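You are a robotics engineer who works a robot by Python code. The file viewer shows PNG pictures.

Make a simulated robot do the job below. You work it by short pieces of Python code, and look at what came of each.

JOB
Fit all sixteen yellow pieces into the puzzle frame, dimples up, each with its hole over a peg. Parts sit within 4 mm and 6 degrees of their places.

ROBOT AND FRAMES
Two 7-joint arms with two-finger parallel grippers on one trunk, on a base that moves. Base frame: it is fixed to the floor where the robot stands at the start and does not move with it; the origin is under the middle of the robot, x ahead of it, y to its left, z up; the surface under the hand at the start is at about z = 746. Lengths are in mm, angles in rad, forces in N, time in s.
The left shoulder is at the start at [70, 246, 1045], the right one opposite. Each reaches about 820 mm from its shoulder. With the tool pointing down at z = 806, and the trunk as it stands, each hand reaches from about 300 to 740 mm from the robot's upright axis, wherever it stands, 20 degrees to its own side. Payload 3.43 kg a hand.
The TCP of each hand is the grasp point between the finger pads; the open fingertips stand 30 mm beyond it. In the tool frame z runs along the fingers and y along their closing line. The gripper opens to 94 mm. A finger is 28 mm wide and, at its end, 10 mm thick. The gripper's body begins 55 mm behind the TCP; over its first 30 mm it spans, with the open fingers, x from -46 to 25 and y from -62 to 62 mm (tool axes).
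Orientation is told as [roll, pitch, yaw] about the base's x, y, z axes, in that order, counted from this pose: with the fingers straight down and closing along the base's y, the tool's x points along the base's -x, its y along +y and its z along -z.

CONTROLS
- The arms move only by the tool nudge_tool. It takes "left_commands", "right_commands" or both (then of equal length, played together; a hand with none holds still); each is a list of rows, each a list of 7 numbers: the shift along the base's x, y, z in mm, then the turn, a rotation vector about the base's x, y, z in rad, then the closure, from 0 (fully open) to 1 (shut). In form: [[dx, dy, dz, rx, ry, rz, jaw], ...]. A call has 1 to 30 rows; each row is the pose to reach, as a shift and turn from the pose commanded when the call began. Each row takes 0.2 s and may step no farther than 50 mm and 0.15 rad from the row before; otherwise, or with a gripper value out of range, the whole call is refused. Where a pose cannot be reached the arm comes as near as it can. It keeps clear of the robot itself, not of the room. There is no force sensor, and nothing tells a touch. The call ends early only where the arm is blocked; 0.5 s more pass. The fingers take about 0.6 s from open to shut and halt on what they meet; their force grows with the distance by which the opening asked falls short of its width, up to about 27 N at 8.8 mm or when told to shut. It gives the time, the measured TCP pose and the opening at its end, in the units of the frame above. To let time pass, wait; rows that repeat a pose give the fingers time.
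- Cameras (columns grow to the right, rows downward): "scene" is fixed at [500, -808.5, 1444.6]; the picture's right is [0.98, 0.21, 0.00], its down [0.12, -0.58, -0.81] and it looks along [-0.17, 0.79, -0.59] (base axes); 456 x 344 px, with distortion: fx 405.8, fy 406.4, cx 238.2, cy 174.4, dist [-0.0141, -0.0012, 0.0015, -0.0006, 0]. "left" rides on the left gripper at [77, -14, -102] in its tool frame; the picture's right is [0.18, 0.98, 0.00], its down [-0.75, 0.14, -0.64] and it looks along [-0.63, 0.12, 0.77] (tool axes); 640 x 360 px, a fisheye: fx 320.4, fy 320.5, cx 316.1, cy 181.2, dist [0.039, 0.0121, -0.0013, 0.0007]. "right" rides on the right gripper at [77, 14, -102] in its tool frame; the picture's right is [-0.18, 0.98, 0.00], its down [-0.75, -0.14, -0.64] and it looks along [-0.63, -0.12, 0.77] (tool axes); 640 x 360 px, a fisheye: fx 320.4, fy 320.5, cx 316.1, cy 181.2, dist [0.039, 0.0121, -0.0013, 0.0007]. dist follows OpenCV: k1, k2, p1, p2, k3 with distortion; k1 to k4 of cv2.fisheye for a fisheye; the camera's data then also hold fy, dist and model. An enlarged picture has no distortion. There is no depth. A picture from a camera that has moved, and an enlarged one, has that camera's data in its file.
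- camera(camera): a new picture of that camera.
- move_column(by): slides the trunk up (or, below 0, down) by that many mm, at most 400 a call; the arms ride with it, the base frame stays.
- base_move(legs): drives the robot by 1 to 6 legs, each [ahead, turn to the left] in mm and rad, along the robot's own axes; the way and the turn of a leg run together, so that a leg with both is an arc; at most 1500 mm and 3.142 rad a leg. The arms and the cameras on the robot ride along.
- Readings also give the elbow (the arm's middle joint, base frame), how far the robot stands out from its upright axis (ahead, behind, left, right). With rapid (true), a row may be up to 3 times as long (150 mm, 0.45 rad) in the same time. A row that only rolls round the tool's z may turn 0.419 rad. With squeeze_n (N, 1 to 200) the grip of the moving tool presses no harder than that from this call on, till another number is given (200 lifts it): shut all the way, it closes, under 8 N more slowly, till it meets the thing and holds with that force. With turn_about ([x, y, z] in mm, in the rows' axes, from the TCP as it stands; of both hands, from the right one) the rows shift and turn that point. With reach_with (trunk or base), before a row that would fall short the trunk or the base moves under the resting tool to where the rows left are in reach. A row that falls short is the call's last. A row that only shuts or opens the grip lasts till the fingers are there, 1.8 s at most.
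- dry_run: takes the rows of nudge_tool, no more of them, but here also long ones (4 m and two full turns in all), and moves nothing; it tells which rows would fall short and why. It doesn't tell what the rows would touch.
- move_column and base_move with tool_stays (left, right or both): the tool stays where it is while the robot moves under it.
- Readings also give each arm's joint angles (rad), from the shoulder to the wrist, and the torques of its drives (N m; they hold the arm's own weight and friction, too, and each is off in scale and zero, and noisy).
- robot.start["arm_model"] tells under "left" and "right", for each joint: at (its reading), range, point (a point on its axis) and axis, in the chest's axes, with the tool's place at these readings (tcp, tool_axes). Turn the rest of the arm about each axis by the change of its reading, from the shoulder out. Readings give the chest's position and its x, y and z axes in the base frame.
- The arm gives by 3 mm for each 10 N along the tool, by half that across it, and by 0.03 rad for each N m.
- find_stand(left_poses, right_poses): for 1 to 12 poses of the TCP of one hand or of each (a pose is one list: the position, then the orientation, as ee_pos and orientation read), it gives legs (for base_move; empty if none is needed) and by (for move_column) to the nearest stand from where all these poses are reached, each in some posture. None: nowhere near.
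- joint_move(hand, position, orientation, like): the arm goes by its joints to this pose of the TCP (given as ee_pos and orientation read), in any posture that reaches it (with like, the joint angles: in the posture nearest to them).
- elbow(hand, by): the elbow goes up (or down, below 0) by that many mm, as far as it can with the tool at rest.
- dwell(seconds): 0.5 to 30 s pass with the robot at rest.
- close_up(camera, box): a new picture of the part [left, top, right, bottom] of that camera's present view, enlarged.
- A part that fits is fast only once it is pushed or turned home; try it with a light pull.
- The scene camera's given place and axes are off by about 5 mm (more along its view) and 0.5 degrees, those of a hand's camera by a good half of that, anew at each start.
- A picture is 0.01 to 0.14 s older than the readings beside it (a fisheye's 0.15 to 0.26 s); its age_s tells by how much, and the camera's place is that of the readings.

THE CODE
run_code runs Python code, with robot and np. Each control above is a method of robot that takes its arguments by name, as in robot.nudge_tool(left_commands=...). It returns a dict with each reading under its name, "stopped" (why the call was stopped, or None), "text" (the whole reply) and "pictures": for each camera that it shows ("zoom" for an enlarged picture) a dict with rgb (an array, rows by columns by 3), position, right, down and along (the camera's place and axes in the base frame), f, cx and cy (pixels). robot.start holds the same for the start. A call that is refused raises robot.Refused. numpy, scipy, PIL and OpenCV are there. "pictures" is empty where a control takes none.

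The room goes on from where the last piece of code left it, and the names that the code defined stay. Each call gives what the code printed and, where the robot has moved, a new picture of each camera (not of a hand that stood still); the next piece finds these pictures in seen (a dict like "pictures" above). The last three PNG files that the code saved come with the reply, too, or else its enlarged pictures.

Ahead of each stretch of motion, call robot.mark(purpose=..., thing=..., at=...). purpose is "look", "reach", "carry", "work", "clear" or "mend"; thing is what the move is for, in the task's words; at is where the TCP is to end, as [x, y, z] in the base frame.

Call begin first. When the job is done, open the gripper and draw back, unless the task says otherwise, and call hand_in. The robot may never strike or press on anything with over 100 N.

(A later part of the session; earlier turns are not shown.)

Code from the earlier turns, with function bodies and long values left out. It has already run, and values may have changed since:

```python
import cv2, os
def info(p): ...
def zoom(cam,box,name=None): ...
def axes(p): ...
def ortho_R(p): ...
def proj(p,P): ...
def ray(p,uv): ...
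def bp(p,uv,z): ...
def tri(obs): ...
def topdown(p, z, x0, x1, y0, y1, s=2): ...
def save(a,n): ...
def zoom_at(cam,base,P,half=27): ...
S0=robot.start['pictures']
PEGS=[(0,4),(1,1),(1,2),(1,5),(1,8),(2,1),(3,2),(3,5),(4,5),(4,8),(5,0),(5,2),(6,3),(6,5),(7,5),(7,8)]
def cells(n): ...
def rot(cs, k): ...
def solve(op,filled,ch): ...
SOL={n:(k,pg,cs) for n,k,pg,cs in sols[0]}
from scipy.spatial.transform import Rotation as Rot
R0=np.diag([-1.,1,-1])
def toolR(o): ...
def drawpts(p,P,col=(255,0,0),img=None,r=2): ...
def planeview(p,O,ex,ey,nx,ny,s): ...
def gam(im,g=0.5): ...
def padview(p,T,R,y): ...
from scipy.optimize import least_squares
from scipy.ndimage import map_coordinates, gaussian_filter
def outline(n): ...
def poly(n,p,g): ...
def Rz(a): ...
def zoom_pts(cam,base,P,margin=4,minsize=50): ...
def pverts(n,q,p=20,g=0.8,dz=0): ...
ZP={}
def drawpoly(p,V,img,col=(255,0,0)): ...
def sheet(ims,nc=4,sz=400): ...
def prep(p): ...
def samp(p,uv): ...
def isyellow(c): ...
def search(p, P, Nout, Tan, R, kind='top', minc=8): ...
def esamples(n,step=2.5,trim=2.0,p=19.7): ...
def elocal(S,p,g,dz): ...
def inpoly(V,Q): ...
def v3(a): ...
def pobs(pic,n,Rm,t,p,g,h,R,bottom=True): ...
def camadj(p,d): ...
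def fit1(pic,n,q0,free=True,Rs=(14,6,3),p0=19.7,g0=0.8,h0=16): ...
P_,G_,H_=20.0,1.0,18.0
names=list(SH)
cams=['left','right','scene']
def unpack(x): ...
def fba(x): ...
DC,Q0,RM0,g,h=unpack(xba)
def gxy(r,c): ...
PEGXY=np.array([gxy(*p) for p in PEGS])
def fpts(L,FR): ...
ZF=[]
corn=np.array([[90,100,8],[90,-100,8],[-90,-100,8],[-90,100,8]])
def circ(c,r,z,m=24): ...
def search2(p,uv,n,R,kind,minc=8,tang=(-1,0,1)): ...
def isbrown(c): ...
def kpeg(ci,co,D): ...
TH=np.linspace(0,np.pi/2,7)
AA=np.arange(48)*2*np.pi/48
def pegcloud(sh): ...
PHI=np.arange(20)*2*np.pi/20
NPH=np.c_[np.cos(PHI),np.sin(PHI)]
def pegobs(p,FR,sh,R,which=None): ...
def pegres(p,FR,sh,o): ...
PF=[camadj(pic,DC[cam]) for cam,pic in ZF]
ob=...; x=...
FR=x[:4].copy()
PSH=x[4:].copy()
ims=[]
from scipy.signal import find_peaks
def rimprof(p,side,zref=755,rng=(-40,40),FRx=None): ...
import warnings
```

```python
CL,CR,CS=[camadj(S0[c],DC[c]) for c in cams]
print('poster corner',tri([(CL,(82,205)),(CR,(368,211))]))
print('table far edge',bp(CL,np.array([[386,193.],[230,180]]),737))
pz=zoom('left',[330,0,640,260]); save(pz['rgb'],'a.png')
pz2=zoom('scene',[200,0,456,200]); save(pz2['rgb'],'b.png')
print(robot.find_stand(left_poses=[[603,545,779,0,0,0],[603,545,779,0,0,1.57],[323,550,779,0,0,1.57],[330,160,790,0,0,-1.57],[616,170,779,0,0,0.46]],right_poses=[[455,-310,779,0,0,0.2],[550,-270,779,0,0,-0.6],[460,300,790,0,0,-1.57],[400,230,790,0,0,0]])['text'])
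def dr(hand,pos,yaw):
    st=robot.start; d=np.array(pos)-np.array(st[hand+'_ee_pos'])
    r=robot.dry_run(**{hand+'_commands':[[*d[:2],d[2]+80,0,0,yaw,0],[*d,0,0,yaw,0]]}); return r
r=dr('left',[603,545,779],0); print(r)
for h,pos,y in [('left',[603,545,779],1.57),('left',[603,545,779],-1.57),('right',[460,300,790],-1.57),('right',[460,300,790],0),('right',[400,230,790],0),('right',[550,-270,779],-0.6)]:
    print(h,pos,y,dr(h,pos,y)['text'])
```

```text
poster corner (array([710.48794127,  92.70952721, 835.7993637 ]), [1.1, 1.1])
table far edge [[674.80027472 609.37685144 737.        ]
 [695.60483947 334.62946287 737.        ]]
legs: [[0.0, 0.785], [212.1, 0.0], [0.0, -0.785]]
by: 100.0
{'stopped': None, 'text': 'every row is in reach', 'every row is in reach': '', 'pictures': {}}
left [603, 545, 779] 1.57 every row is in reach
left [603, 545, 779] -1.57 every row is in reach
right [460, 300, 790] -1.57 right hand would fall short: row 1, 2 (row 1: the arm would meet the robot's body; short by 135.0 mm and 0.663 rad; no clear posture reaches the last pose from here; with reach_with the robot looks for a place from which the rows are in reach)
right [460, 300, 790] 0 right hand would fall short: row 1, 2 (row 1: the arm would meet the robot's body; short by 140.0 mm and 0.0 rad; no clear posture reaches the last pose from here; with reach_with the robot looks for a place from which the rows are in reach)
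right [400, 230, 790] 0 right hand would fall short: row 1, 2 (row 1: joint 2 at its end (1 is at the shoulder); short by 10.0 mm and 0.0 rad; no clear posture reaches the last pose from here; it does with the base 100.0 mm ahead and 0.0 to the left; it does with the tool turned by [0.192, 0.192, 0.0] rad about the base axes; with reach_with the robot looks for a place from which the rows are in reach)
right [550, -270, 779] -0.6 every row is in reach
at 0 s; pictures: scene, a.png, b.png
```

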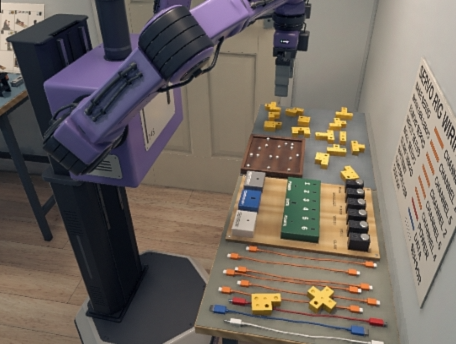

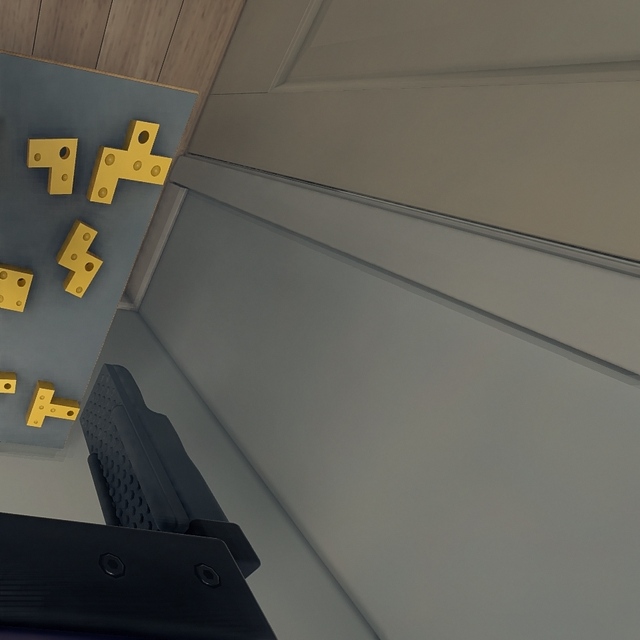

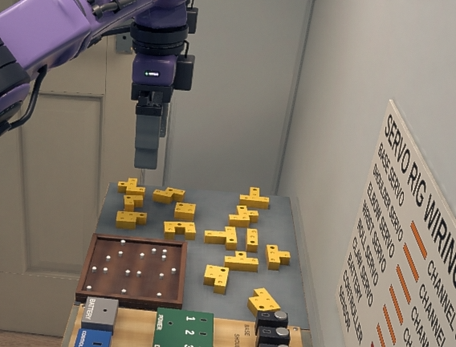

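```python
pb=zoom('scene',[40,170,260,344]); pb=camadj(pb,DC['scene'])
im=topdown(pb,200,-400,500,-450,650,0.8)
def gridlines(im,x1,y1,s,xs,ys):
    for x in xs: cv2.line(im,(0,int((x1-x)*s)),(im.shape[1],int((x1-x)*s)),(255,255,0) if x else (255,0,0),1)
    for y in ys: cv2.line(im,(int((y1-y)*s),0),(int((y1-y)*s),im.shape[0]),(255,255,0) if y else (255,0,0),1)
    return im
save(gridlines(gam(im,.7),500,650,.8,range(-300,500,100),range(-400,650,100)),'a.png')
save(cv2.resize(gam(pb['rgb'],.6),None,fx=2,fy=2),'b.png')
pl=zoom('left',[0,0,400,20]); save(pl['rgb'],'c.png')
AM=robot.start['arm_model']
def fk(hand,q,allp=False):
    m=AM[hand]; Rm=np.eye(3); t=np.zeros(3); pts=[];axs=[]
    for i in range(7):
        a=np.array(m['axis'][i]);a/=np.linalg.norm(a);p=np.array(m['point'][i])
        pts.append(Rm@p+t);axs.append(Rm@a)
        Ri=Rot.from_rotvec(a*(q[i]-m['at'][i])).as_matrix()
        t=Rm@(p-Ri@p)+t; Rm=Rm@Ri
    T=Rm@np.array(m['tcp'])+t; Rt=Rm@np.array(m['tool_axes']).T
    return (T,Rt,np.array(pts),np.array(axs)) if allp else (T,Rt)
def ik(hand,pos,yaw,q0,base=(0,0,0),cz=1044.2,marg=0.05):
    p=Rz(-base[2])@(np.array(pos)-[base[0],base[1],cz]); Rt=Rz(yaw-base[2])@R0
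    rg=np.array(AM[hand]['range']); lo=rg[:,0]+marg;hi=rg[:,1]-marg; q0=np.clip(q0,lo+1e-3,hi-1e-3)
    def f(q):
        T,Rm=fk(hand,q); return np.r_[T-p,300*Rot.from_matrix(Rm@Rt.T).as_rotvec(),0.5*(q-q0)]
    r=least_squares(f,q0,bounds=(lo,hi)); return r.x,np.linalg.norm(r.fun[:6])
qL=np.array(robot.start['left_joint angles']);qR=np.array(robot.start['right_joint angles'])
for hd in (0,0.2,0.35,0.5):
    print('heading',hd)
    for pos,y in [([455,-310,779],0.2),([455,-310,779],1.8),([550,-270,779],-0.6),([460,300,790],-1.57),([460,300,790],0),([400,230,790],0)]:
        q,e=ik('right',pos,y,qR,(0,0,hd)); print(' R',pos,y,np.round(q,2),round(e,1),np.round(fk('right',q,True)[2][3]))
    for pos,y in [([603,545,779],0),([616,170,779],0.46),([330,160,790],0),([427,542,779],0)]:
        q,e=ik('left',pos,y,qL,(0,0,hd)); print(' L',pos,y,np.round(q,2),round(e,1),np.round(fk('left',q,True)[2][3]))
```

```text
heading 0
 R [455, -310, 779] 0.2 [ 2.29  0.97  0.49  1.96  1.46  1.2  -2.95] 0.0 [ 219. -478.   95.]
 R [455, -310, 779] 1.8 [ 2.41 -0.14 -0.26  1.96  0.71 -0.64 -2.22] 0.0 [ 282. -213.  196.]
 R [550, -270, 779] -0.6 [ 1.89  0.79  0.92  1.56  1.43  1.37 -2.28] 0.0 [ 286. -434.   51.]
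 R [460, 300, 790] -1.57 [ 1.4  -0.35  1.57  1.    0.89  1.65 -0.71] 88.0 [ 328. -119.  -45.]
 R [460, 300, 790] 0 [ 1.4  -0.35  1.57  1.    0.89  1.65 -2.28] 88.1 [ 328. -119.  -45.]
 R [400, 230, 790] 0 [ 1.38 -0.35  1.57  1.1   0.8   1.83 -2.27] 17.8 [ 327. -119.  -50.]
 L [603, 545, 779] 0 [ 1.75  0.39 -0.45  0.57  0.81 -1.43 -0.21] 0.0 [333. 369.  19.]
 L [616, 170, 779] 0.46 [ 2.03 -0.35 -0.27  1.15  0.79 -1.12  0.66] 0.0 [328. 154.  97.]
 L [330, 160, 790] 0 [ 2.78 -0.35  0.26  2.41  0.79 -0.41 -0.18] 0.0 [193. 139. 241.]
 L [427, 542, 779] 0 [ 2.34  0.36 -0.6   1.64  0.54 -0.79 -0.71] 0.0 [278. 363. 167.]
heading 0.2
 R [455, -310, 779] 0.2 [ 2.83  0.98 -0.19  2.13  1.59  0.99 -2.91] 0.0 [ 145. -490.  140.]
 R [455, -310, 779] 1.8 [ 2.48  0.01 -0.46  2.13  0.77 -0.55 -2.41] 0.0 [ 269. -262.  211.]
 R [550, -270, 779] -0.6 [ 2.02  1.17  0.82  1.78  1.26  1.44 -2.23] 0.0 [ 198. -505.   39.]
 R [460, 300, 790] -1.57 [ 1.42 -0.35  1.57  0.79  0.89  1.76 -0.77] 29.1 [ 329. -119.  -38.]
 R [460, 300, 790] 0 [ 1.42 -0.35  1.57  0.79  0.89  1.76 -2.34] 29.2 [ 329. -119.  -38.]
 R [400, 230, 790] 0 [ 1.78 -0.22  1.15  1.25  1.52  1.43 -2.  ] 0.0 [ 343. -157.   45.]
 L [603, 545, 779] 0 [ 1.55  0.25 -0.08  0.19  0.55 -1.58 -0.  ] 24.5 [349. 321. -34.]
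 L [616, 170, 779] 0.46 [ 1.84 -0.35  0.03  0.7   0.44 -1.33  0.95] 0.0 [340. 145.  43.]
 L [330, 160, 790] 0 [ 2.72 -0.35  0.41  2.23  0.44 -0.46  0.14] 0.0 [205. 135. 233.]
 L [427, 542, 779] 0 [ 2.19  0.14 -0.44  1.47  0.64 -0.91 -0.62] 0.0 [318. 298. 143.]
heading 0.35
 R [455, -310, 779] 0.2 [ 0.36  2.03  2.3   2.23  1.37  1.14 -2.95] 0.0 [  49. -515.  110.]
 R [455, -310, 779] 1.8 [ 2.53  0.13 -0.65  2.23  0.82 -0.5  -2.58] 0.0 [ 253. -301.  219.]
 R [550, -270, 779] -0.6 [ 1.99  1.53  0.93  1.9   1.03  1.62 -2.3 ] 0.0 [ 110. -535.   -2.]
 R [460, 300, 790] -1.57 [ 1.67 -0.29  1.1   0.8   1.55  1.54 -0.66] 0.0 [ 339. -137.   15.]
 R [460, 300, 790] 0 [ 1.68 -0.3   1.1   0.8   1.56  1.54 -2.23] 0.0 [ 339. -137.   15.]
 R [400, 230, 790] 0 [ 1.8  -0.    1.14  1.45  1.47  1.4  -1.85] 0.0 [ 355. -219.   53.]
 L [603, 545, 779] 0 [ 1.56  0.07 -0.11  0.19  0.56 -1.52 -0.  ] 53.6 [358. 271. -33.]
 L [616, 170, 779] 0.46 [ 1.44 -0.35  1.53  0.24 -1.08 -1.72  1.23] 15.3 [329. 119. -34.]
 L [330, 160, 790] 0 [ 2.65 -0.35  0.52  2.09  0.19 -0.53  0.35] 0.0 [219. 132. 223.]
 L [427, 542, 779] 0 [ 2.08 -0.01 -0.37  1.29  0.7  -1.02 -0.53] 0.0 [336. 253. 118.]
heading 0.5
 R [455, -310, 779] 0.2 [ 0.39  2.29  2.06  2.31  1.57  0.87 -2.95] 4.3 [  18. -481.  165.]
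 R [455, -310, 779] 1.8 [ 2.59  0.25 -0.87  2.3   0.87 -0.47 -2.75] 0.0 [ 231. -339.  224.]
 R [550, -270, 779] -0.6 [ 1.82  1.84  1.15  2.    0.91  1.72 -2.38] 0.0 [  23. -533.  -24.]
 R [460, 300, 790] -1.57 [ 1.72 -0.01  1.12  1.11  1.49  1.48 -0.47] 0.0 [ 358. -217.   32.]
 R [460, 300, 790] 0 [ 1.74 -0.02  1.1   1.11  1.53  1.47 -2.04] 0.0 [ 357. -215.   35.]
 R [400, 230, 790] 0 [ 1.82  0.22  1.12  1.63  1.42  1.39 -1.73] 0.0 [ 353. -283.   59.]
 L [603, 545, 779] 0 [ 1.56 -0.1  -0.22  0.19  0.65 -1.45 -0.02] 84.8 [358. 223. -32.]
 L [616, 170, 779] 0.46 [ 1.43 -0.35  1.57  0.47 -1.18 -1.66  1.28] 51.7 [329. 119. -36.]
 L [330, 160, 790] 0 [ 2.55 -0.35  0.64  1.95 -0.04 -0.62  0.54] 0.0 [237. 130. 208.]
 L [427, 542, 779] 0 [ 1.97 -0.15 -0.32  1.05  0.74 -1.16 -0.42] 0.0 [346. 213.  86.]
at 0 s; pictures: a.png, b.png, c.png
```

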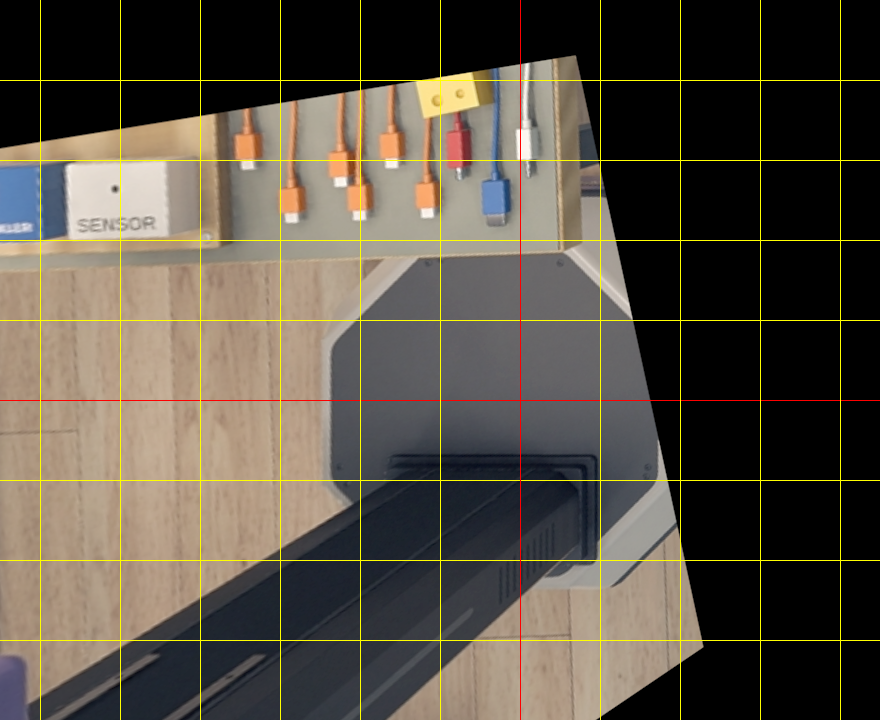

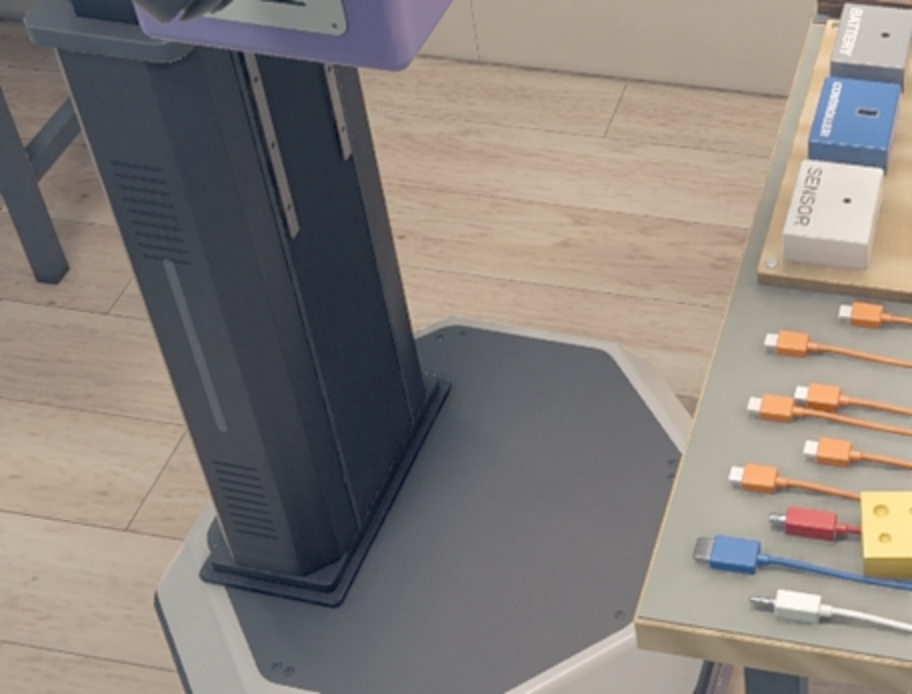

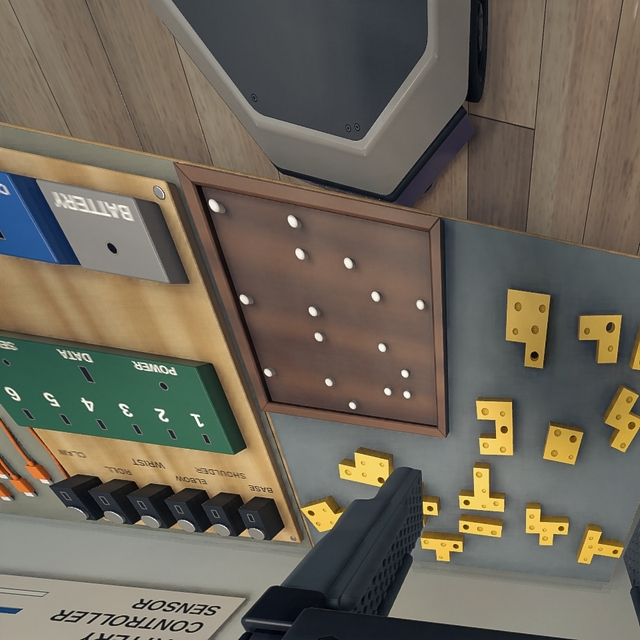

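```python
FR[2]=748.5; PSH[1]=9.6
def wrap(a): return (a+np.pi)%(2*np.pi)-np.pi
TGT={n:np.r_[fpts([*gxy(*SOL[n][1]),18],FR),FR[3]+SOL[n][0]*np.pi/2] for n in names}
def R2(a): return Rz(a)[:2,:2]
def cellsxy(n): return np.array([(-r*20.,-c*20.) for r,c in cells(n)])
def grasps(n):
    out=[]; C=cellsxy(n); com=C.mean(0)
    for k in range(4):
        Ck=np.round(C@R2(k*np.pi/2),3)  # coordinates in a frame turned by k*90
        def faces(u):
            ov=np.minimum(Ck[:,0]+9.5,u+14)-np.maximum(Ck[:,0]-9.5,u-14); s=Ck[ov>0]
            if len(s)==0: return None
            return s[:,1].min(),s[:,1].max()
        for u in np.arange(-60,60.1,1.0):
            f=faces(u)
            if f is None or faces(u-2.5)!=f or faces(u+2.5)!=f: continue
            seg=[]
            for y in f:
                s=Ck[(np.abs(Ck[:,1]-y)<1)&(np.abs(Ck[:,0]-u)<23.5)]
                seg.append((max(s[:,0].min()-9.5,u-14),min(s[:,0].max()+9.5,u+14)))
            ov=min(seg[0][1],seg[1][1])-max(seg[0][0],seg[1][0])
            if ov<14: continue
            c=R2(k*np.pi/2)@np.array([u,(f[0]+f[1])/2]); w=f[1]-f[0]+19
            off=abs(u-(com@R2(k*np.pi/2))[0])
            out.append(dict(k=k,c=c,w=w,ov=ov,off=off,u=u,offy=abs((f[0]+f[1])/2-(com@R2(k*np.pi/2))[1])))
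    return out
def fingerpts(q,gr,gap):
    w=gr['w']/2; pts=[]
    for s in(1,-1):
        for x in np.linspace(-14,14,15):
            for y in (w,w+gap,w+gap+5,w+gap+10): pts.append((x,s*y))
    return np.array(pts)@R2(q[3]+gr['k']*np.pi/2).T+R2(q[3])@gr['c']+q[:2]
def pdist(pts,n,q):
    L=(pts-q[:2])@R2(q[3]); d=np.abs(L[:,None]-cellsxy(n)[None])-9.5
    return np.linalg.norm(np.maximum(d,0),axis=2).min()
def fdist(pts):
    L=np.abs((pts-FR[:2])@R2(FR[3]))-[90.5,100.5]; return np.linalg.norm(np.maximum(L,0),axis=1).min()
GR={}
for n in names:
    G=[]
    for gr in grasps(n):
        y1=wrap(Q0[n][3]+gr['k']*np.pi/2); y2=wrap(TGT[n][3]+gr['k']*np.pi/2)
        if n in 'OP':
            if y2>3: y2-=2*np.pi
            if not(-3.2<y1<0.3 and -3.2<y2<0.3): continue
        elif abs(y1)>2.0 or abs(y2)>2.0: continue
        pc=R2(Q0[n][3])@gr['c']+Q0[n][:2]
        body=np.array([[46,62],[46,-62],[-25,62],[-25,-62]])@R2(y1).T+pc
        if body[:,0].max()>692: continue
        fp=fingerpts(Q0[n],gr,4)
        if fdist(fp)<3: continue
        gr['pick']=sum(1<<i for i,m in enumerate(names) if m!=n and pdist(fp,m,Q0[m])<2.5)
        fp=fingerpts(TGT[n],gr,3)
        gr['place']=sum(1<<i for i,m in enumerate(names) if m!=n and pdist(fp,m,TGT[m])<2.0)
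        gr['y1'],gr['y2']=y1,y2
        gr['cost']=0.012*gr['off']+0.004*gr['offy']+0.01*(28-gr['ov'])+0.05*(abs(y1)+abs(y2))+(0.5 if abs(y2)>2.5 else 0)
        G.append(gr)
    best={}
    for gr in G:
        key=(gr['pick'],gr['place'],gr['k'])
        if key not in best or gr['cost']<best[key]['cost']: best[key]=gr
    GR[n]=list(best.values()); print(n,len(G),len(best),end='; ')
own={rc:n for n in names for rc in SOL[n][2]}
NB={n:[sum(1<<names.index(m) for m in {own.get((r+dr,c+dc)) for r,c in SOL[n][2]}-{None,n}) for dr,dc in((1,0),(-1,0),(0,1),(0,-1))] for n in names}
def stepcost(n,S):
    b=None
    for gr in GR[n]:
        if gr['pick']&~S: continue
        c=gr['cost']+(0.7 if gr['place']&S else 0)
        if b is None or c<b[0]: b=(c,gr)
    if b is None: return None
    nb=[bool(m&S) for m in NB[n]]
    return b[0]+0.35*((nb[0] and nb[1])+(nb[2] and nb[3])),b[1],nb
def plan(pre,S0_=0):
    best={S0_:(0,[])}; 
    for step in range(16-bin(S0_).count('1')):
        nx={}
        for S,(c,path) in best.items():
            for i,n in enumerate(names):
                if S>>i&1 or (pre.get(n,0)&~S): continue
                sc=stepcost(n,S)
                if sc is None: continue
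                S2=S|1<<i
                if S2 not in nx or nx[S2][0]>c+sc[0]: nx[S2]=(c+sc[0],path+[n])
        best=nx
    return best[(1<<16)-1]
def mask(s): return sum(1<<names.index(m) for m in s)
def show(order):
    S=0
    for n in order:
        c,gr,nb=stepcost(n,S); print(n,'w',gr['w'],'ov',gr['ov'],'off',round(gr['off']),'yaw',np.round(np.degrees([gr['y1'],gr['y2']])),'DROP' if gr['place']&S else 'free',[int(b) for b in nb]); S|=mask(n)
import time; t0=time.time()
c,o1=plan({'O':mask('ABCDEFGH'),'P':mask('ABCDEFGH')}); print('\none turn',c,o1,time.time()-t0); show(o1)
c,o2=plan({n:mask('OP') for n in names if n not in 'OP'}); print('two turns',c,o2); show(o2)
```

```text
A 70 7; B 51 10; C 118 8; D 13 3; E 70 8; F 50 9; G 86 6; H 23 5; I 78 8; J 123 14; K 43 8; L 24 6; M 46 8; N 46 6; O 66 6; P 54 9; 
one turn 9.15131096457248 ['K', 'F', 'B', 'J', 'A', 'G', 'M', 'I', 'C', 'D', 'H', 'E', 'O', 'N', 'P', 'L'] 0.877842903137207
K w 39.0 ov 19.0 off 0 yaw [-13.   2.] free [0, 0, 0, 0]
F w 39.0 ov 17.5 off 6 yaw [ 4. 92.] free [1, 0, 0, 1]
B w 59.0 ov 17.5 off 6 yaw [8. 2.] free [1, 0, 0, 1]
J w 39.0 ov 28.0 off 0 yaw [9. 2.] free [1, 0, 0, 0]
A w 59.0 ov 17.5 off 6 yaw [ -1. -88.] free [0, 1, 1, 0]
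G w 39.0 ov 28.0 off 2 yaw [ 86. -88.] free [1, 1, 0, 1]
M w 39.0 ov 17.5 off 1 yaw [-78.  92.] free [0, 0, 1, 0]
I w 39.0 ov 17.5 off 16 yaw [ -1. -88.] free [0, 1, 1, 0]
C w 19.0 ov 28.0 off 6 yaw [ 91. -88.] free [0, 1, 0, 1]
D w 59.0 ov 17.5 off 11 yaw [  4. -88.] free [1, 0, 1, 0]
H w 39.0 ov 17.5 off 10 yaw [-64.   2.] free [1, 0, 1, 0]
E w 59.0 ov 17.5 off 18 yaw [  5. -88.] free [1, 1, 0, 1]
O w 39.0 ov 27.5 off 0 yaw [ 13. -88.] DROP [1, 0, 1, 0]
N w 59.0 ov 15.5 off 0 yaw [-86.  92.] DROP [1, 1, 0, 1]
P w 59.0 ov 19.0 off 0 yaw [-34.   2.] DROP [1, 1, 1, 1]
L w 39.0 ov 17.5 off 10 yaw [-87.  92.] DROP [1, 1, 1, 1]
two turns 10.375619443890393 ['O', 'P', 'M', 'J', 'B', 'F', 'K', 'A', 'D', 'G', 'H', 'I', 'L', 'C', 'E', 'N']
O w 39.0 ov 27.5 off 0 yaw [ 13. -88.] free [0, 0, 0, 0]
P w 59.0 ov 19.0 off 0 yaw [-34.   2.] free [0, 0, 0, 0]
M w 39.0 ov 17.5 off 1 yaw [-78.  92.] DROP [1, 0, 0, 1]
J w 59.0 ov 17.5 off 18 yaw [-81. -88.] free [1, 0, 0, 1]
B w 19.0 ov 17.5 off 26 yaw [8. 2.] free [0, 1, 0, 1]
F w 19.0 ov 17.5 off 21 yaw [-86.   2.] free [0, 1, 1, 0]
K w 19.0 ov 17.5 off 26 yaw [-13.   2.] free [0, 1, 1, 0]
A w 59.0 ov 17.5 off 6 yaw [ -1. -88.] free [0, 1, 1, 0]
D w 59.0 ov 17.5 off 11 yaw [  4. -88.] free [1, 0, 1, 0]
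G w 39.0 ov 28.0 off 2 yaw [ 86. -88.] free [1, 1, 0, 1]
H w 39.0 ov 21.5 off 6 yaw [-64.   2.] free [1, 1, 0, 0]
I w 39.0 ov 28.0 off 0 yaw [ -1. -88.] DROP [1, 1, 1, 1]
L w 39.0 ov 17.5 off 10 yaw [-87.  92.] DROP [1, 1, 1, 1]
C w 19.0 ov 28.0 off 6 yaw [ 91. -88.] free [0, 1, 0, 1]
E w 59.0 ov 17.5 off 18 yaw [  5. -88.] free [1, 1, 0, 1]
N w 59.0 ov 15.5 off 0 yaw [-86.  92.] DROP [1, 1, 0, 1]
at 0 s; pictures: none, as the robot has not moved
```

```python
c,ORDER=plan({'O':mask('ABCDEFGHIJKLMN'),'P':mask('ABCDEFGHIJKLMNO')}); print(c,ORDER); show(ORDER)
NOM={'left':dict(t=np.array([77,-14,-102.]),R=ortho_R(S0['left'])@toolR(robot.start['left_orientation'])),
     'right':dict(t=np.array([77,14,-102.]),R=ortho_R(S0['right'])@toolR(robot.start['right_orientation']))}
print(NOM)
def withpose(p,pos,Rm):
    q=dict(p); q['position']=np.array(pos,float); q['right'],q['down'],q['along']=Rm; return q
HE={'left':dict(t=np.array([77.5,-11.1,-99.5]),R=(ortho_R(CL)@toolR(robot.start['left_orientation']))),
    'right':dict(t=np.array([79,14,-105.]),R=(ortho_R(CR)@toolR(robot.start['right_orientation'])))}
def padlines(p,he,o,w=27.6,s=0.6):
    q=withpose(p,he['t'],he['R']); im=gam(p['rgb'],0.6)
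    for sg in(1,-1):
        y=sg*(o/2+s); drawpoly(q,np.array([[w/2,y,-10],[w/2,y,30],[-w/2,y,30],[-w/2,y,-10]]),im)
    return im
FZ={}
for h in('left','right'):
    base=withpose(S0[h],HE[h]['t'],HE[h]['R'])
    for sg in(1,-1):
        FZ[h,sg]=zoom_pts(h,base,np.array([[x,sg*47.6,z] for x in(-14,14) for z in(5,30)]),margin=5)
save(sheet([padlines(FZ[h,sg],HE[h],94) for h in('left','right') for sg in(-1,1)],2,640),'s.png')
```

```text
9.151310964572481 ['K', 'F', 'B', 'J', 'A', 'G', 'M', 'I', 'C', 'D', 'H', 'E', 'L', 'N', 'O', 'P']
K w 39.0 ov 19.0 off 0 yaw [-13.   2.] free [0, 0, 0, 0]
F w 39.0 ov 17.5 off 6 yaw [ 4. 92.] free [1, 0, 0, 1]
B w 59.0 ov 17.5 off 6 yaw [8. 2.] free [1, 0, 0, 1]
J w 39.0 ov 28.0 off 0 yaw [9. 2.] free [1, 0, 0, 0]
A w 59.0 ov 17.5 off 6 yaw [ -1. -88.] free [0, 1, 1, 0]
G w 39.0 ov 28.0 off 2 yaw [ 86. -88.] free [1, 1, 0, 1]
M w 39.0 ov 17.5 off 1 yaw [-78.  92.] free [0, 0, 1, 0]
I w 39.0 ov 17.5 off 16 yaw [ -1. -88.] free [0, 1, 1, 0]
C w 19.0 ov 28.0 off 6 yaw [ 91. -88.] free [0, 1, 0, 1]
D w 59.0 ov 17.5 off 11 yaw [  4. -88.] free [1, 0, 1, 0]
H w 39.0 ov 17.5 off 10 yaw [-64.   2.] free [1, 0, 1, 0]
E w 59.0 ov 17.5 off 18 yaw [  5. -88.] free [1, 1, 0, 1]
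L w 39.0 ov 17.5 off 10 yaw [-87.  92.] DROP [1, 1, 1, 1]
N w 59.0 ov 15.5 off 0 yaw [-86.  92.] DROP [1, 1, 0, 1]
O w 39.0 ov 27.5 off 0 yaw [ 13. -88.] DROP [1, 0, 1, 0]
P w 59.0 ov 19.0 off 0 yaw [-34.   2.] DROP [1, 1, 1, 1]
{'left': {'t': array([  77.,  -14., -102.]), 'R': array([[ 0.18463822,  0.98280637,  0.00059673],
       [-0.75304391,  0.14186323, -0.6424949 ],
       [-0.63153274,  0.11817975,  0.76628973]])}, 'right': {'t': array([  77.,   14., -102.]), 'R': array([[-0.18289784,  0.98313178,  0.00052401],
       [-0.75415853, -0.13995861, -0.64160463],
       [-0.63070856, -0.11774329,  0.76703535]])}}
at 0 s; pictures: s.png
```

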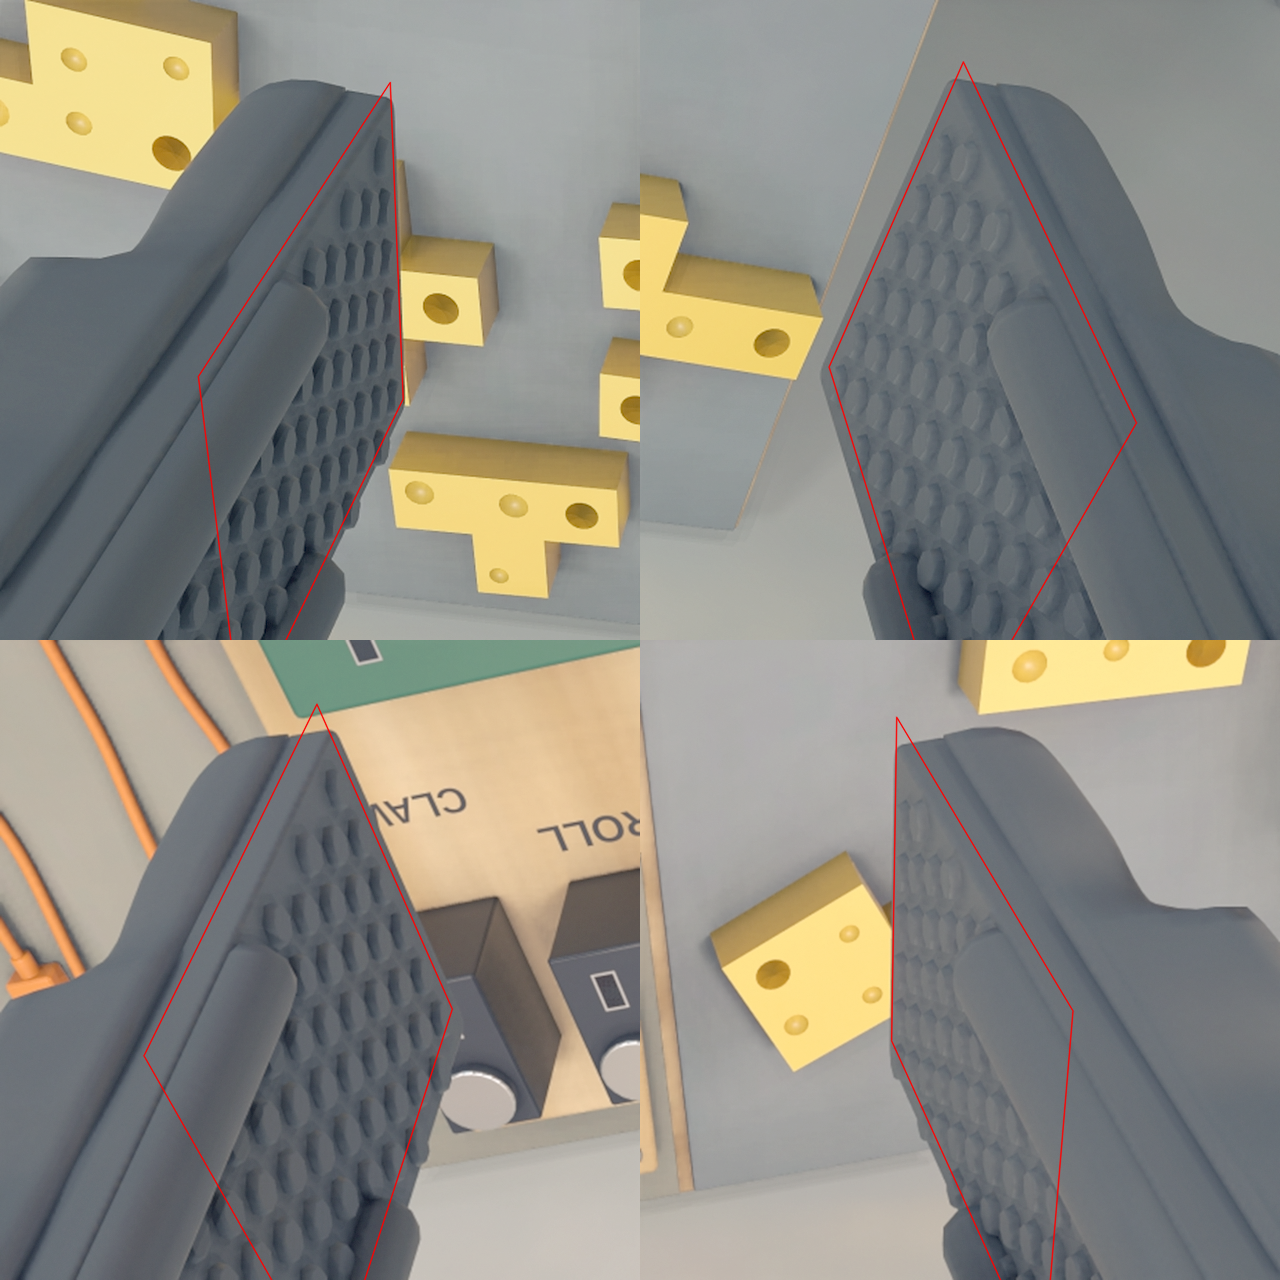

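```python
CMD={h:np.r_[robot.start[h+'_ee_pos'],0.0,94.0] for h in('left','right')}
LOG=[]
def densify(start,wps):
    # wps: (pose5, speed mm/row, corner radius)
    P=[np.array(start,float)]+[np.array(w[0],float) for w in wps]; pts=[P[0]];vs=[wps[0][1]]
    def seglen(a,b): return max(np.linalg.norm((b-a)[:3]),1e-6)
    cur=P[0]
    for i,w in enumerate(wps):
        a,b=P[i],P[i+1]; rad=w[2] if i<len(wps)-1 else 0
        if rad>0:
            c=P[i+2]; f1=min(rad/seglen(a,b),0.5 if i else 0.7); f2=min(rad/seglen(b,c),0.5)
            e=b+(a-b)*f1; g=b+(c-b)*f2
        else: e=b
        for t in np.linspace(0,1,41)[1:]: pts.append(cur+(e-cur)*t); vs.append(w[1])
        cur=e
        if rad>0:
            for t in np.linspace(0,1,21)[1:]: pts.append((1-t)**2*e+2*t*(1-t)*b+t*t*g); vs.append(w[1]*(1-t)+wps[i+1][1]*t)
            cur=g
    return np.array(pts),np.array(vs,float)
def timeit(pts,vs,n=None,wmax=0.145,ramp=1.5):
    d=np.diff(pts,axis=0)
    c=np.maximum.reduce([np.linalg.norm(d[:,:3],axis=1)/vs[1:],np.abs(d[:,3])/wmax,np.abs(d[:,4])/30,np.full(len(d),1e-6)])
    s=np.r_[0,np.cumsum(c)]; L=s[-1]; rp=min(ramp,L)
    N=int(np.ceil(L+rp-1e-6)) if n is None else n
    t=np.linspace(0,1,2001)*N; rr=min(max(rp,N-L) if n is None else rp*N/(L+rp),N/2)
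    v=np.minimum(1,np.minimum(t,N-t)/max(rr,1e-6)); u=np.cumsum(v); u=u/u[-1]*L
    sk=np.interp(np.arange(1,N+1),t,u); sk[-1]=L
    return np.stack([np.interp(sk,s,pts[:,k]) for k in range(5)],1)
def torows(hand,poses):
    c=CMD[hand]; return [[*map(float,p[:3]-c[:3]),0.0,0.0,float(p[3]-c[3]),float(np.clip(1-p[4]/94.0,0,1))] for p in poses]
def mkposes(hand,wps,n=None,**k): return timeit(*densify(CMD[hand],wps),n=n,**k)
LAST={}
def run(poses,verbose=True,**kw):
    N=len(next(iter(poses.values())))
    for i in range(0,N,30):
        r=robot.nudge_tool(**{h+'_commands':torows(h,p[i:i+30]) for h,p in poses.items()},**kw)
        for h,p in poses.items(): CMD[h]=p[i:i+30][-1].copy()
        LAST.clear();LAST.update(r)
        LOG.append(dict(cmd={h:CMD[h].copy() for h in CMD},r={k:v for k,v in r.items() if k!='pictures'}))
        if r['stopped']: print('STOPPED',r['stopped'],r['text']); raise RuntimeError('stopped')
    if verbose:
        for h in poses: print(h,N,'rows t',r['t'],'cmd',np.round(CMD[h],2),'read',r[h+'_ee_pos'],r[h+'_orientation'],r[h+'_grip_width'],'q',r[h+'_joint angles'],'chest z',r['chest position'][2])
    return r
def check(poses):
    N=len(next(iter(poses.values()))); idx=np.unique(np.linspace(0,N-1,min(N,30)).round().astype(int))
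    t=robot.dry_run(**{h+'_commands':torows(h,p[idx]) for h,p in poses.items()})['text']; return t
GSEL={}; S=0
for n in ORDER: GSEL[n]=stepcost(n,S)[1]; GSEL[n]['drop']=bool(GSEL[n]['place']&S); S|=mask(n)
WP={n:(Rz(Q0[n][3]),Q0[n][:3].copy()) for n in names}   # world map of the pieces
def yawof(Rm): return np.arctan2(Rm[1,0],Rm[0,0])
DEPTH=6.5
def gripose(n,Rm,t):
    gr=GSEL[n]; c=Rm@np.r_[gr['c'],0]+t
    return np.r_[c[:2],c[2]-DEPTH+30,wrap(yawof(Rm)+gr['k']*np.pi/2)]
gK=gripose('K',*WP['K']); gO=gripose('O',*WP['O']); print(gK,gO)
wl=[(np.r_[gK[:2],880,gK[3],52],35,60),(np.r_[gK[:2],gK[2]+28,gK[3],50],25,0)]
wr=[(np.r_[gO[0],gO[1]+40,960,0.1,60],48,150),(np.r_[gO[:2],845,gO[3],50],35,0)]
N=max(len(mkposes('left',wl)),len(mkposes('right',wr)))
ps={'left':mkposes('left',wl,N),'right':mkposes('right',wr,N)}
print(N,check(ps)); print(np.round(ps['left'],1)); print(np.round(ps['right'],1))
```

```text
[425.51318748 532.91412865 778.35668637  -0.23092401] [ 449.1188763  -309.42523362  778.45234082    0.22459367]
13 right hand would fall short: row 10, 11, 12, 13 (row 10: joint 7 at its end (1 is at the shoulder); short by 19.0 mm and 0.017 rad; another posture of the arm reaches the last pose; with reach_with the robot looks for a place from which the rows are in reach)
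[[ 402.9  433.1 1050.    -0.    92.5]
 [ 405.4  444.1 1031.2   -0.    88. ]
 [ 408.6  458.1 1007.4   -0.1   82.4]
 [ 411.7  472.1  983.7   -0.1   76.7]
 [ 414.9  486.   959.9   -0.1   71. ]
 [ 418.1  500.   936.1   -0.2   65.4]
 [ 421.   513.   912.7   -0.2   60.1]
 [ 423.3  523.1  889.8   -0.2   55.8]
 [ 424.8  529.9  867.8   -0.2   52.7]
 [ 425.5  532.8  847.    -0.2   51.1]
 [ 425.5  532.9  827.2   -0.2   50.6]
 [ 425.5  532.9  811.6   -0.2   50.1]
 [ 425.5  532.9  806.4   -0.2   50. ]]
[[ 420.9   50.  1081.7    0.    92.6]
 [ 424.2   12.1 1067.2    0.    88.7]
 [ 428.   -30.4 1051.1    0.    84.4]
 [ 431.7  -72.8 1034.9    0.    80.1]
 [ 435.5 -115.2 1018.7    0.1   75.8]
 [ 439.2 -156.9 1002.4    0.1   71.5]
 [ 442.5 -195.8  984.5    0.1   67.3]
 [ 445.4 -231.2  964.4    0.1   63.3]
 [ 447.7 -261.7  941.3    0.1   59.5]
 [ 449.  -284.3  913.9    0.2   56.1]
 [ 449.1 -296.3  882.8    0.2   53.3]
 [ 449.1 -306.   854.9    0.2   50.9]
 [ 449.1 -309.4  845.     0.2   50. ]]
at 0 s; pictures: scene
```

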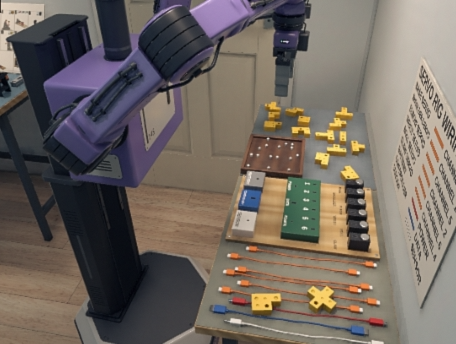

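```python
for gr in grasps('O'):
    if gr['off']<=5 or gr['u']%5==0: print(gr['k'],np.round(gr['c'],1),gr['w'],gr['ov'],gr['off'],np.round(np.degrees([wrap(Q0['O'][3]+gr['k']*np.pi/2),wrap(TGT['O'][3]+gr['k']*np.pi/2)])))
for y in (0.0,-0.3,-1.346):
    wr=[(np.r_[gO[0],gO[1]+40,960,y*0.8,60],48,150),(np.r_[gO[:2],845,y,50],35,0)]
    ps={'right':mkposes('right',wr)}; print(y,len(ps['right']),check(ps))
for hd in (0.45,0.55):
  for pos,y in [([462,295,790],-3.105),([400,222,790],0.037),([400,222,790],-1.53),([551,-270,779],-0.585),([551,-270,779],-2.15)]:
    q,e=ik('right',pos,y,np.array([1.8,0.3,1.1,1.3,1.45,1.4,-1.0]),(0,0,hd)); print(hd,pos,y,np.round(q,2),round(e,1))
```

```text
0 [-25.  10.] 39.0 18.5 21.0 [ 13. -88.]
0 [-20.  10.] 39.0 23.5 16.0 [ 13. -88.]
0 [-15.  10.] 39.0 28.0 11.0 [ 13. -88.]
0 [-10.  10.] 39.0 28.0 6.0 [ 13. -88.]
0 [-9. 10.] 39.0 28.0 5.0 [ 13. -88.]
0 [-8. 10.] 39.0 28.0 4.0 [ 13. -88.]
0 [-7. 10.] 39.0 28.0 3.0 [ 13. -88.]
0 [-6. 10.] 39.0 28.0 2.0 [ 13. -88.]
0 [-5. 10.] 39.0 28.0 1.0 [ 13. -88.]
0 [-4. 10.] 39.0 27.5 0.0 [ 13. -88.]
0 [-3. 10.] 39.0 26.5 1.0 [ 13. -88.]
0 [-2. 10.] 39.0 25.5 2.0 [ 13. -88.]
0 [-1. 10.] 39.0 24.5 3.0 [ 13. -88.]
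0 [ 0. 10.] 39.0 23.5 4.0 [ 13. -88.]
0 [ 1. 10.] 39.0 22.5 5.0 [ 13. -88.]
0 [ 5. 10.] 39.0 18.5 9.0 [ 13. -88.]
1 [ 0. 11.] 59.0 14.5 1.0 [103.   2.]
1 [ 0. 12.] 59.0 15.5 0.0 [103.   2.]
1 [ 0. 13.] 59.0 16.5 1.0 [103.   2.]
1 [ 0. 14.] 59.0 17.5 2.0 [103.   2.]
1 [ 0. 15.] 59.0 18.5 3.0 [103.   2.]
1 [ 0. 16.] 59.0 19.0 4.0 [103.   2.]
1 [ 0. 17.] 59.0 19.0 5.0 [103.   2.]
1 [ 0. 20.] 59.0 19.0 8.0 [103.   2.]
1 [ 0. 25.] 59.0 18.5 13.0 [103.   2.]
2 [ 5. 10.] 39.0 18.5 9.000000000000002 [-167.   92.]
2 [ 0. 10.] 39.0 23.5 4.000000000000002 [-167.   92.]
2 [-1. 10.] 39.0 24.5 3.0000000000000018 [-167.   92.]
2 [-2. 10.] 39.0 25.5 2.0000000000000018 [-167.   92.]
2 [-3. 10.] 39.0 26.5 1.0000000000000018 [-167.   92.]
2 [-4. 10.] 39.0 27.5 1.7763568394002505e-15 [-167.   92.]
2 [-5. 10.] 39.0 28.0 0.9999999999999982 [-167.   92.]
2 [-6. 10.] 39.0 28.0 1.9999999999999982 [-167.   92.]
2 [-7. 10.] 39.0 28.0 2.9999999999999982 [-167.   92.]
2 [-8. 10.] 39.0 28.0 3.9999999999999982 [-167.   92.]
2 [-9. 10.] 39.0 28.0 4.999999999999998 [-167.   92.]
2 [-10.  10.] 39.0 28.0 5.999999999999998 [-167.   92.]
2 [-15.  10.] 39.0 28.0 10.999999999999998 [-167.   92.]
2 [-20.  10.] 39.0 23.5 15.999999999999998 [-167.   92.]
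2 [-25.  10.] 39.0 18.5 21.0 [-167.   92.]
3 [ 0. 25.] 59.0 18.5 13.0 [ -77. -178.]
3 [ 0. 20.] 59.0 19.0 8.0 [ -77. -178.]
3 [ 0. 17.] 59.0 19.0 5.0 [ -77. -178.]
3 [ 0. 16.] 59.0 19.0 4.0 [ -77. -178.]
3 [ 0. 15.] 59.0 18.5 3.0 [ -77. -178.]
3 [ 0. 14.] 59.0 17.5 2.0 [ -77. -178.]
3 [ 0. 13.] 59.0 16.5 1.0 [ -77. -178.]
3 [ 0. 12.] 59.0 15.5 0.0 [ -77. -178.]
3 [ 0. 11.] 59.0 14.5 1.0 [ -77. -178.]
0.0 13 every row is in reach
-0.3 13 every row is in reach
-1.346 13 every row is in reach
0.45 [462, 295, 790] -3.105 [ 1.68 -0.06  1.18  1.04  1.43  1.53  1.01] 0.0
0.45 [400, 222, 790] 0.037 [ 1.83  0.16  1.11  1.6   1.45  1.37 -1.79] 0.0
0.45 [400, 222, 790] -1.53 [ 1.79  0.18  1.16  1.6   1.38  1.42 -0.23] 0.0
0.45 [551, -270, 779] -0.585 [ 1.64  1.73  1.29  1.97  0.98  1.65 -2.35] 0.0
0.45 [551, -270, 779] -2.15 [ 1.71  1.73  1.23  1.97  0.97  1.67 -0.79] 0.0
0.55 [462, 295, 790] -3.105 [1.7  0.12 1.19 1.22 1.39 1.52 1.11] 0.0
0.55 [400, 222, 790] 0.037 [ 1.86  0.3   1.08  1.72  1.43  1.35 -1.71] 0.0
0.55 [400, 222, 790] -1.53 [ 1.81  0.33  1.14  1.72  1.35  1.41 -0.16] 0.0
0.55 [551, -270, 779] -0.585 [ 1.48  1.91  1.42  2.03  1.01  1.61 -2.36] 0.0
0.55 [551, -270, 779] -2.15 [ 1.59  1.91  1.33  2.03  0.97  1.65 -0.82] 0.0
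at 0 s; pictures: scene
```

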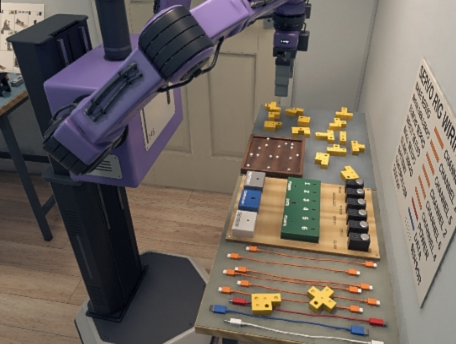

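```python
GSEL['O']=dict(k=3,c=np.array([0,15.]),w=59.,drop=True)
gO=gripose('O',*WP['O'])
wr=[(np.r_[gO[0],gO[1]+40,960,gO[3]*0.8,78],48,150),(np.r_[gO[:2],845,gO[3],71],35,0)]
N=max(len(mkposes('left',wl)),len(mkposes('right',wr)))+1
ps={'left':mkposes('left',wl,N),'right':mkposes('right',wr,N)}
t=check(ps); print(t)
if t.startswith('every'):
    robot.mark(purpose='reach',thing='yellow S piece',at=[float(v) for v in gK[:3]])
    r=run(ps); print(r['text']); print({k:info(v) for k,v in r['pictures'].items()})
```

```text
every row is in reach
left 14 rows t 3.6 cmd [425.51 532.91 806.36  -0.23  50.  ] read [425.7, 531.5, 808.0] [-0.004, -0.001, -0.228] 50.0 q [2.424, 0.318, -0.613, 1.698, 0.506, -0.829, -0.894] chest z 1044.4
right 14 rows t 3.6 cmd [ 451.9  -303.66  845.     -1.35   71.  ] read [451.6, -304.0, 845.0] [0.001, 0.002, -1.349] 70.9 q [2.232, 1.152, 0.792, 2.012, 1.272, 1.576, -1.52] chest z 1044.4
t: 3.6
left_ee_pos: [425.7, 531.5, 808.0]
left_orientation: [-0.004, -0.001, -0.228]
left_grip_width: 50.0
left_joint angles: [2.424, 0.318, -0.613, 1.698, 0.506, -0.829, -0.894]
left_joint torques: [13.31, -5.74, -1.78, -6.57, 0.08, 0.03, 0.11]
left_elbow: [266.5, 355.1, 1233.1]
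right_ee_pos: [451.6, -304.0, 845.0]
right_orientation: [0.001, 0.002, -1.349]
right_grip_width: 70.9
right_joint angles: [2.232, 1.152, 0.792, 2.012, 1.272, 1.576, -1.52]
right_joint torques: [11.33, -5.23, 9.06, -2.16, 0.1, -0.04, -0.03]
right_elbow: [192.2, -502.7, 1114.7]
left joints allow a turn about the tool's z of: [3.142, -4.189]
right joints allow a turn about the tool's z of: [4.538, -1.396]
trunk travel left (down, up): [-625.0, 215.0]
robot x, y, heading: [1.1, -2.3, -0.0]
stands out: [504.0, 272.0, 593.0, 579.0]
chest position: [-1.2, 0.1, 1044.4]
chest axes: [[1.0, 0.0, -0.0001], [0.0, 1.0, 0.0001], [0.0001, -0.0001, 1.0]]
{}
at 4 s; pictures: scene, right, left
```

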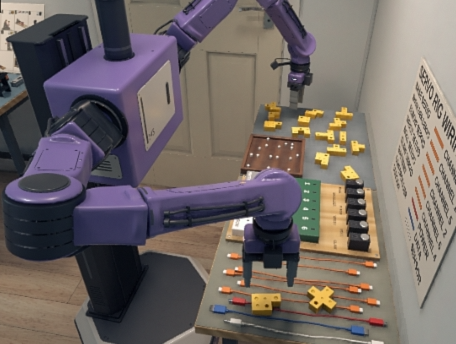

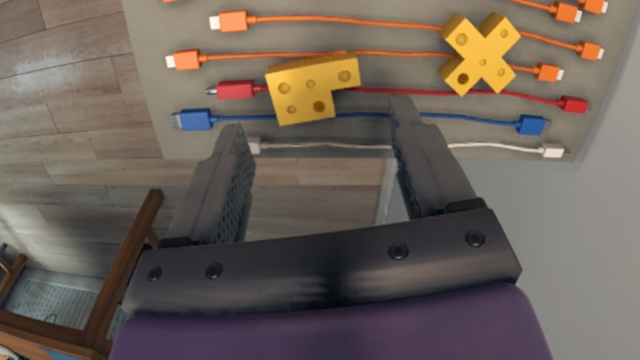

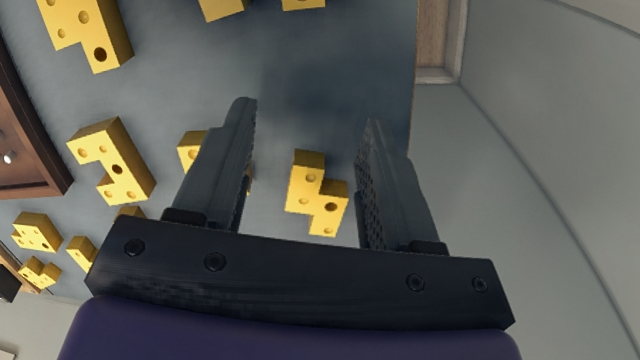

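```python
print({k:info(v) for k,v in seen.items()})
SL=robot.camera(camera='left')['pictures']['left']; print(info(SL))
ps_=zoom('scene',[245,70,365,160]); 
pl=zoom('left',[0,0,480,260])
im=ps_['rgb'].copy(); q=camadj(ps_,DC['scene'])
im=cv2.resize(im,None,fx=2,fy=2,interpolation=cv2.INTER_CUBIC); q['f']*=2;q['cx']=q['cx']*2+.5;q['cy']=q['cy']*2+.5
for n in names: drawpoly(q,pverts(n,Q0[n],20,1),im)
save(im,'a.png')
im=pl['rgb'].copy()
for n in 'ABCDEFGHIJKLMN': drawpoly(pl,pverts(n,Q0[n],20,1),im)
save(im,'b.png')
```

```text
{'scene': {'position': array([ 500. , -808.5, 1444.6]), 'right': array([0.9785, 0.2065, 0.    ]), 'down': array([ 0.1224, -0.5802, -0.8052]), 'along': array([-0.1662,  0.7878, -0.593 ]), 'f': 405.8, 'cx': 238.2, 'cy': 174.4, 'fy': 406.4, 'dist': array([-0.0141, -0.0012,  0.0015, -0.0006,  0.    ]), 'model': 'radial', 'age_s': 0.047, 'rgb': (344, 456, 3)}, 'right': {'position': array([ 447.8, -224.7,  946.2]), 'right': array([ 0.9993,  0.0381, -0.0011]), 'down': array([ 0.0299, -0.7671,  0.6408]), 'along': array([ 0.0236, -0.6404, -0.7676]), 'f': 320.4, 'cx': 316.1, 'cy': 181.2, 'fy': 320.5, 'dist': array([ 0.039 ,  0.0121, -0.0013,  0.0007]), 'model': 'fisheye', 'age_s': 0.188, 'rgb': (360, 640, 3)}, 'left': {'position': array([347.1, 535.9, 908.4]), 'right': array([ 0.0431,  0.9991, -0.0023]), 'down': array([ 0.7673, -0.0316,  0.6406]), 'along': array([ 0.6399, -0.0293, -0.7679]), 'f': 320.4, 'cx': 316.1, 'cy': 181.2, 'fy': 320.5, 'dist': array([ 0.039 ,  0.0121, -0.0013,  0.0007]), 'model': 'fisheye', 'age_s': 0.185, 'rgb': (360, 640, 3)}}
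{'position': array([347.1, 536. , 908.4]), 'right': array([ 0.043 ,  0.9991, -0.0023]), 'down': array([ 0.7672, -0.0316,  0.6406]), 'along': array([ 0.6399, -0.0293, -0.7679]), 'f': 320.4, 'cx': 316.1, 'cy': 181.2, 'fy': 320.5, 'dist': array([ 0.039 ,  0.0121, -0.0013,  0.0007]), 'model': 'fisheye', 'age_s': 0.184, 'rgb': (360, 640, 3)}
at 4 s; pictures: a.png, b.png
```

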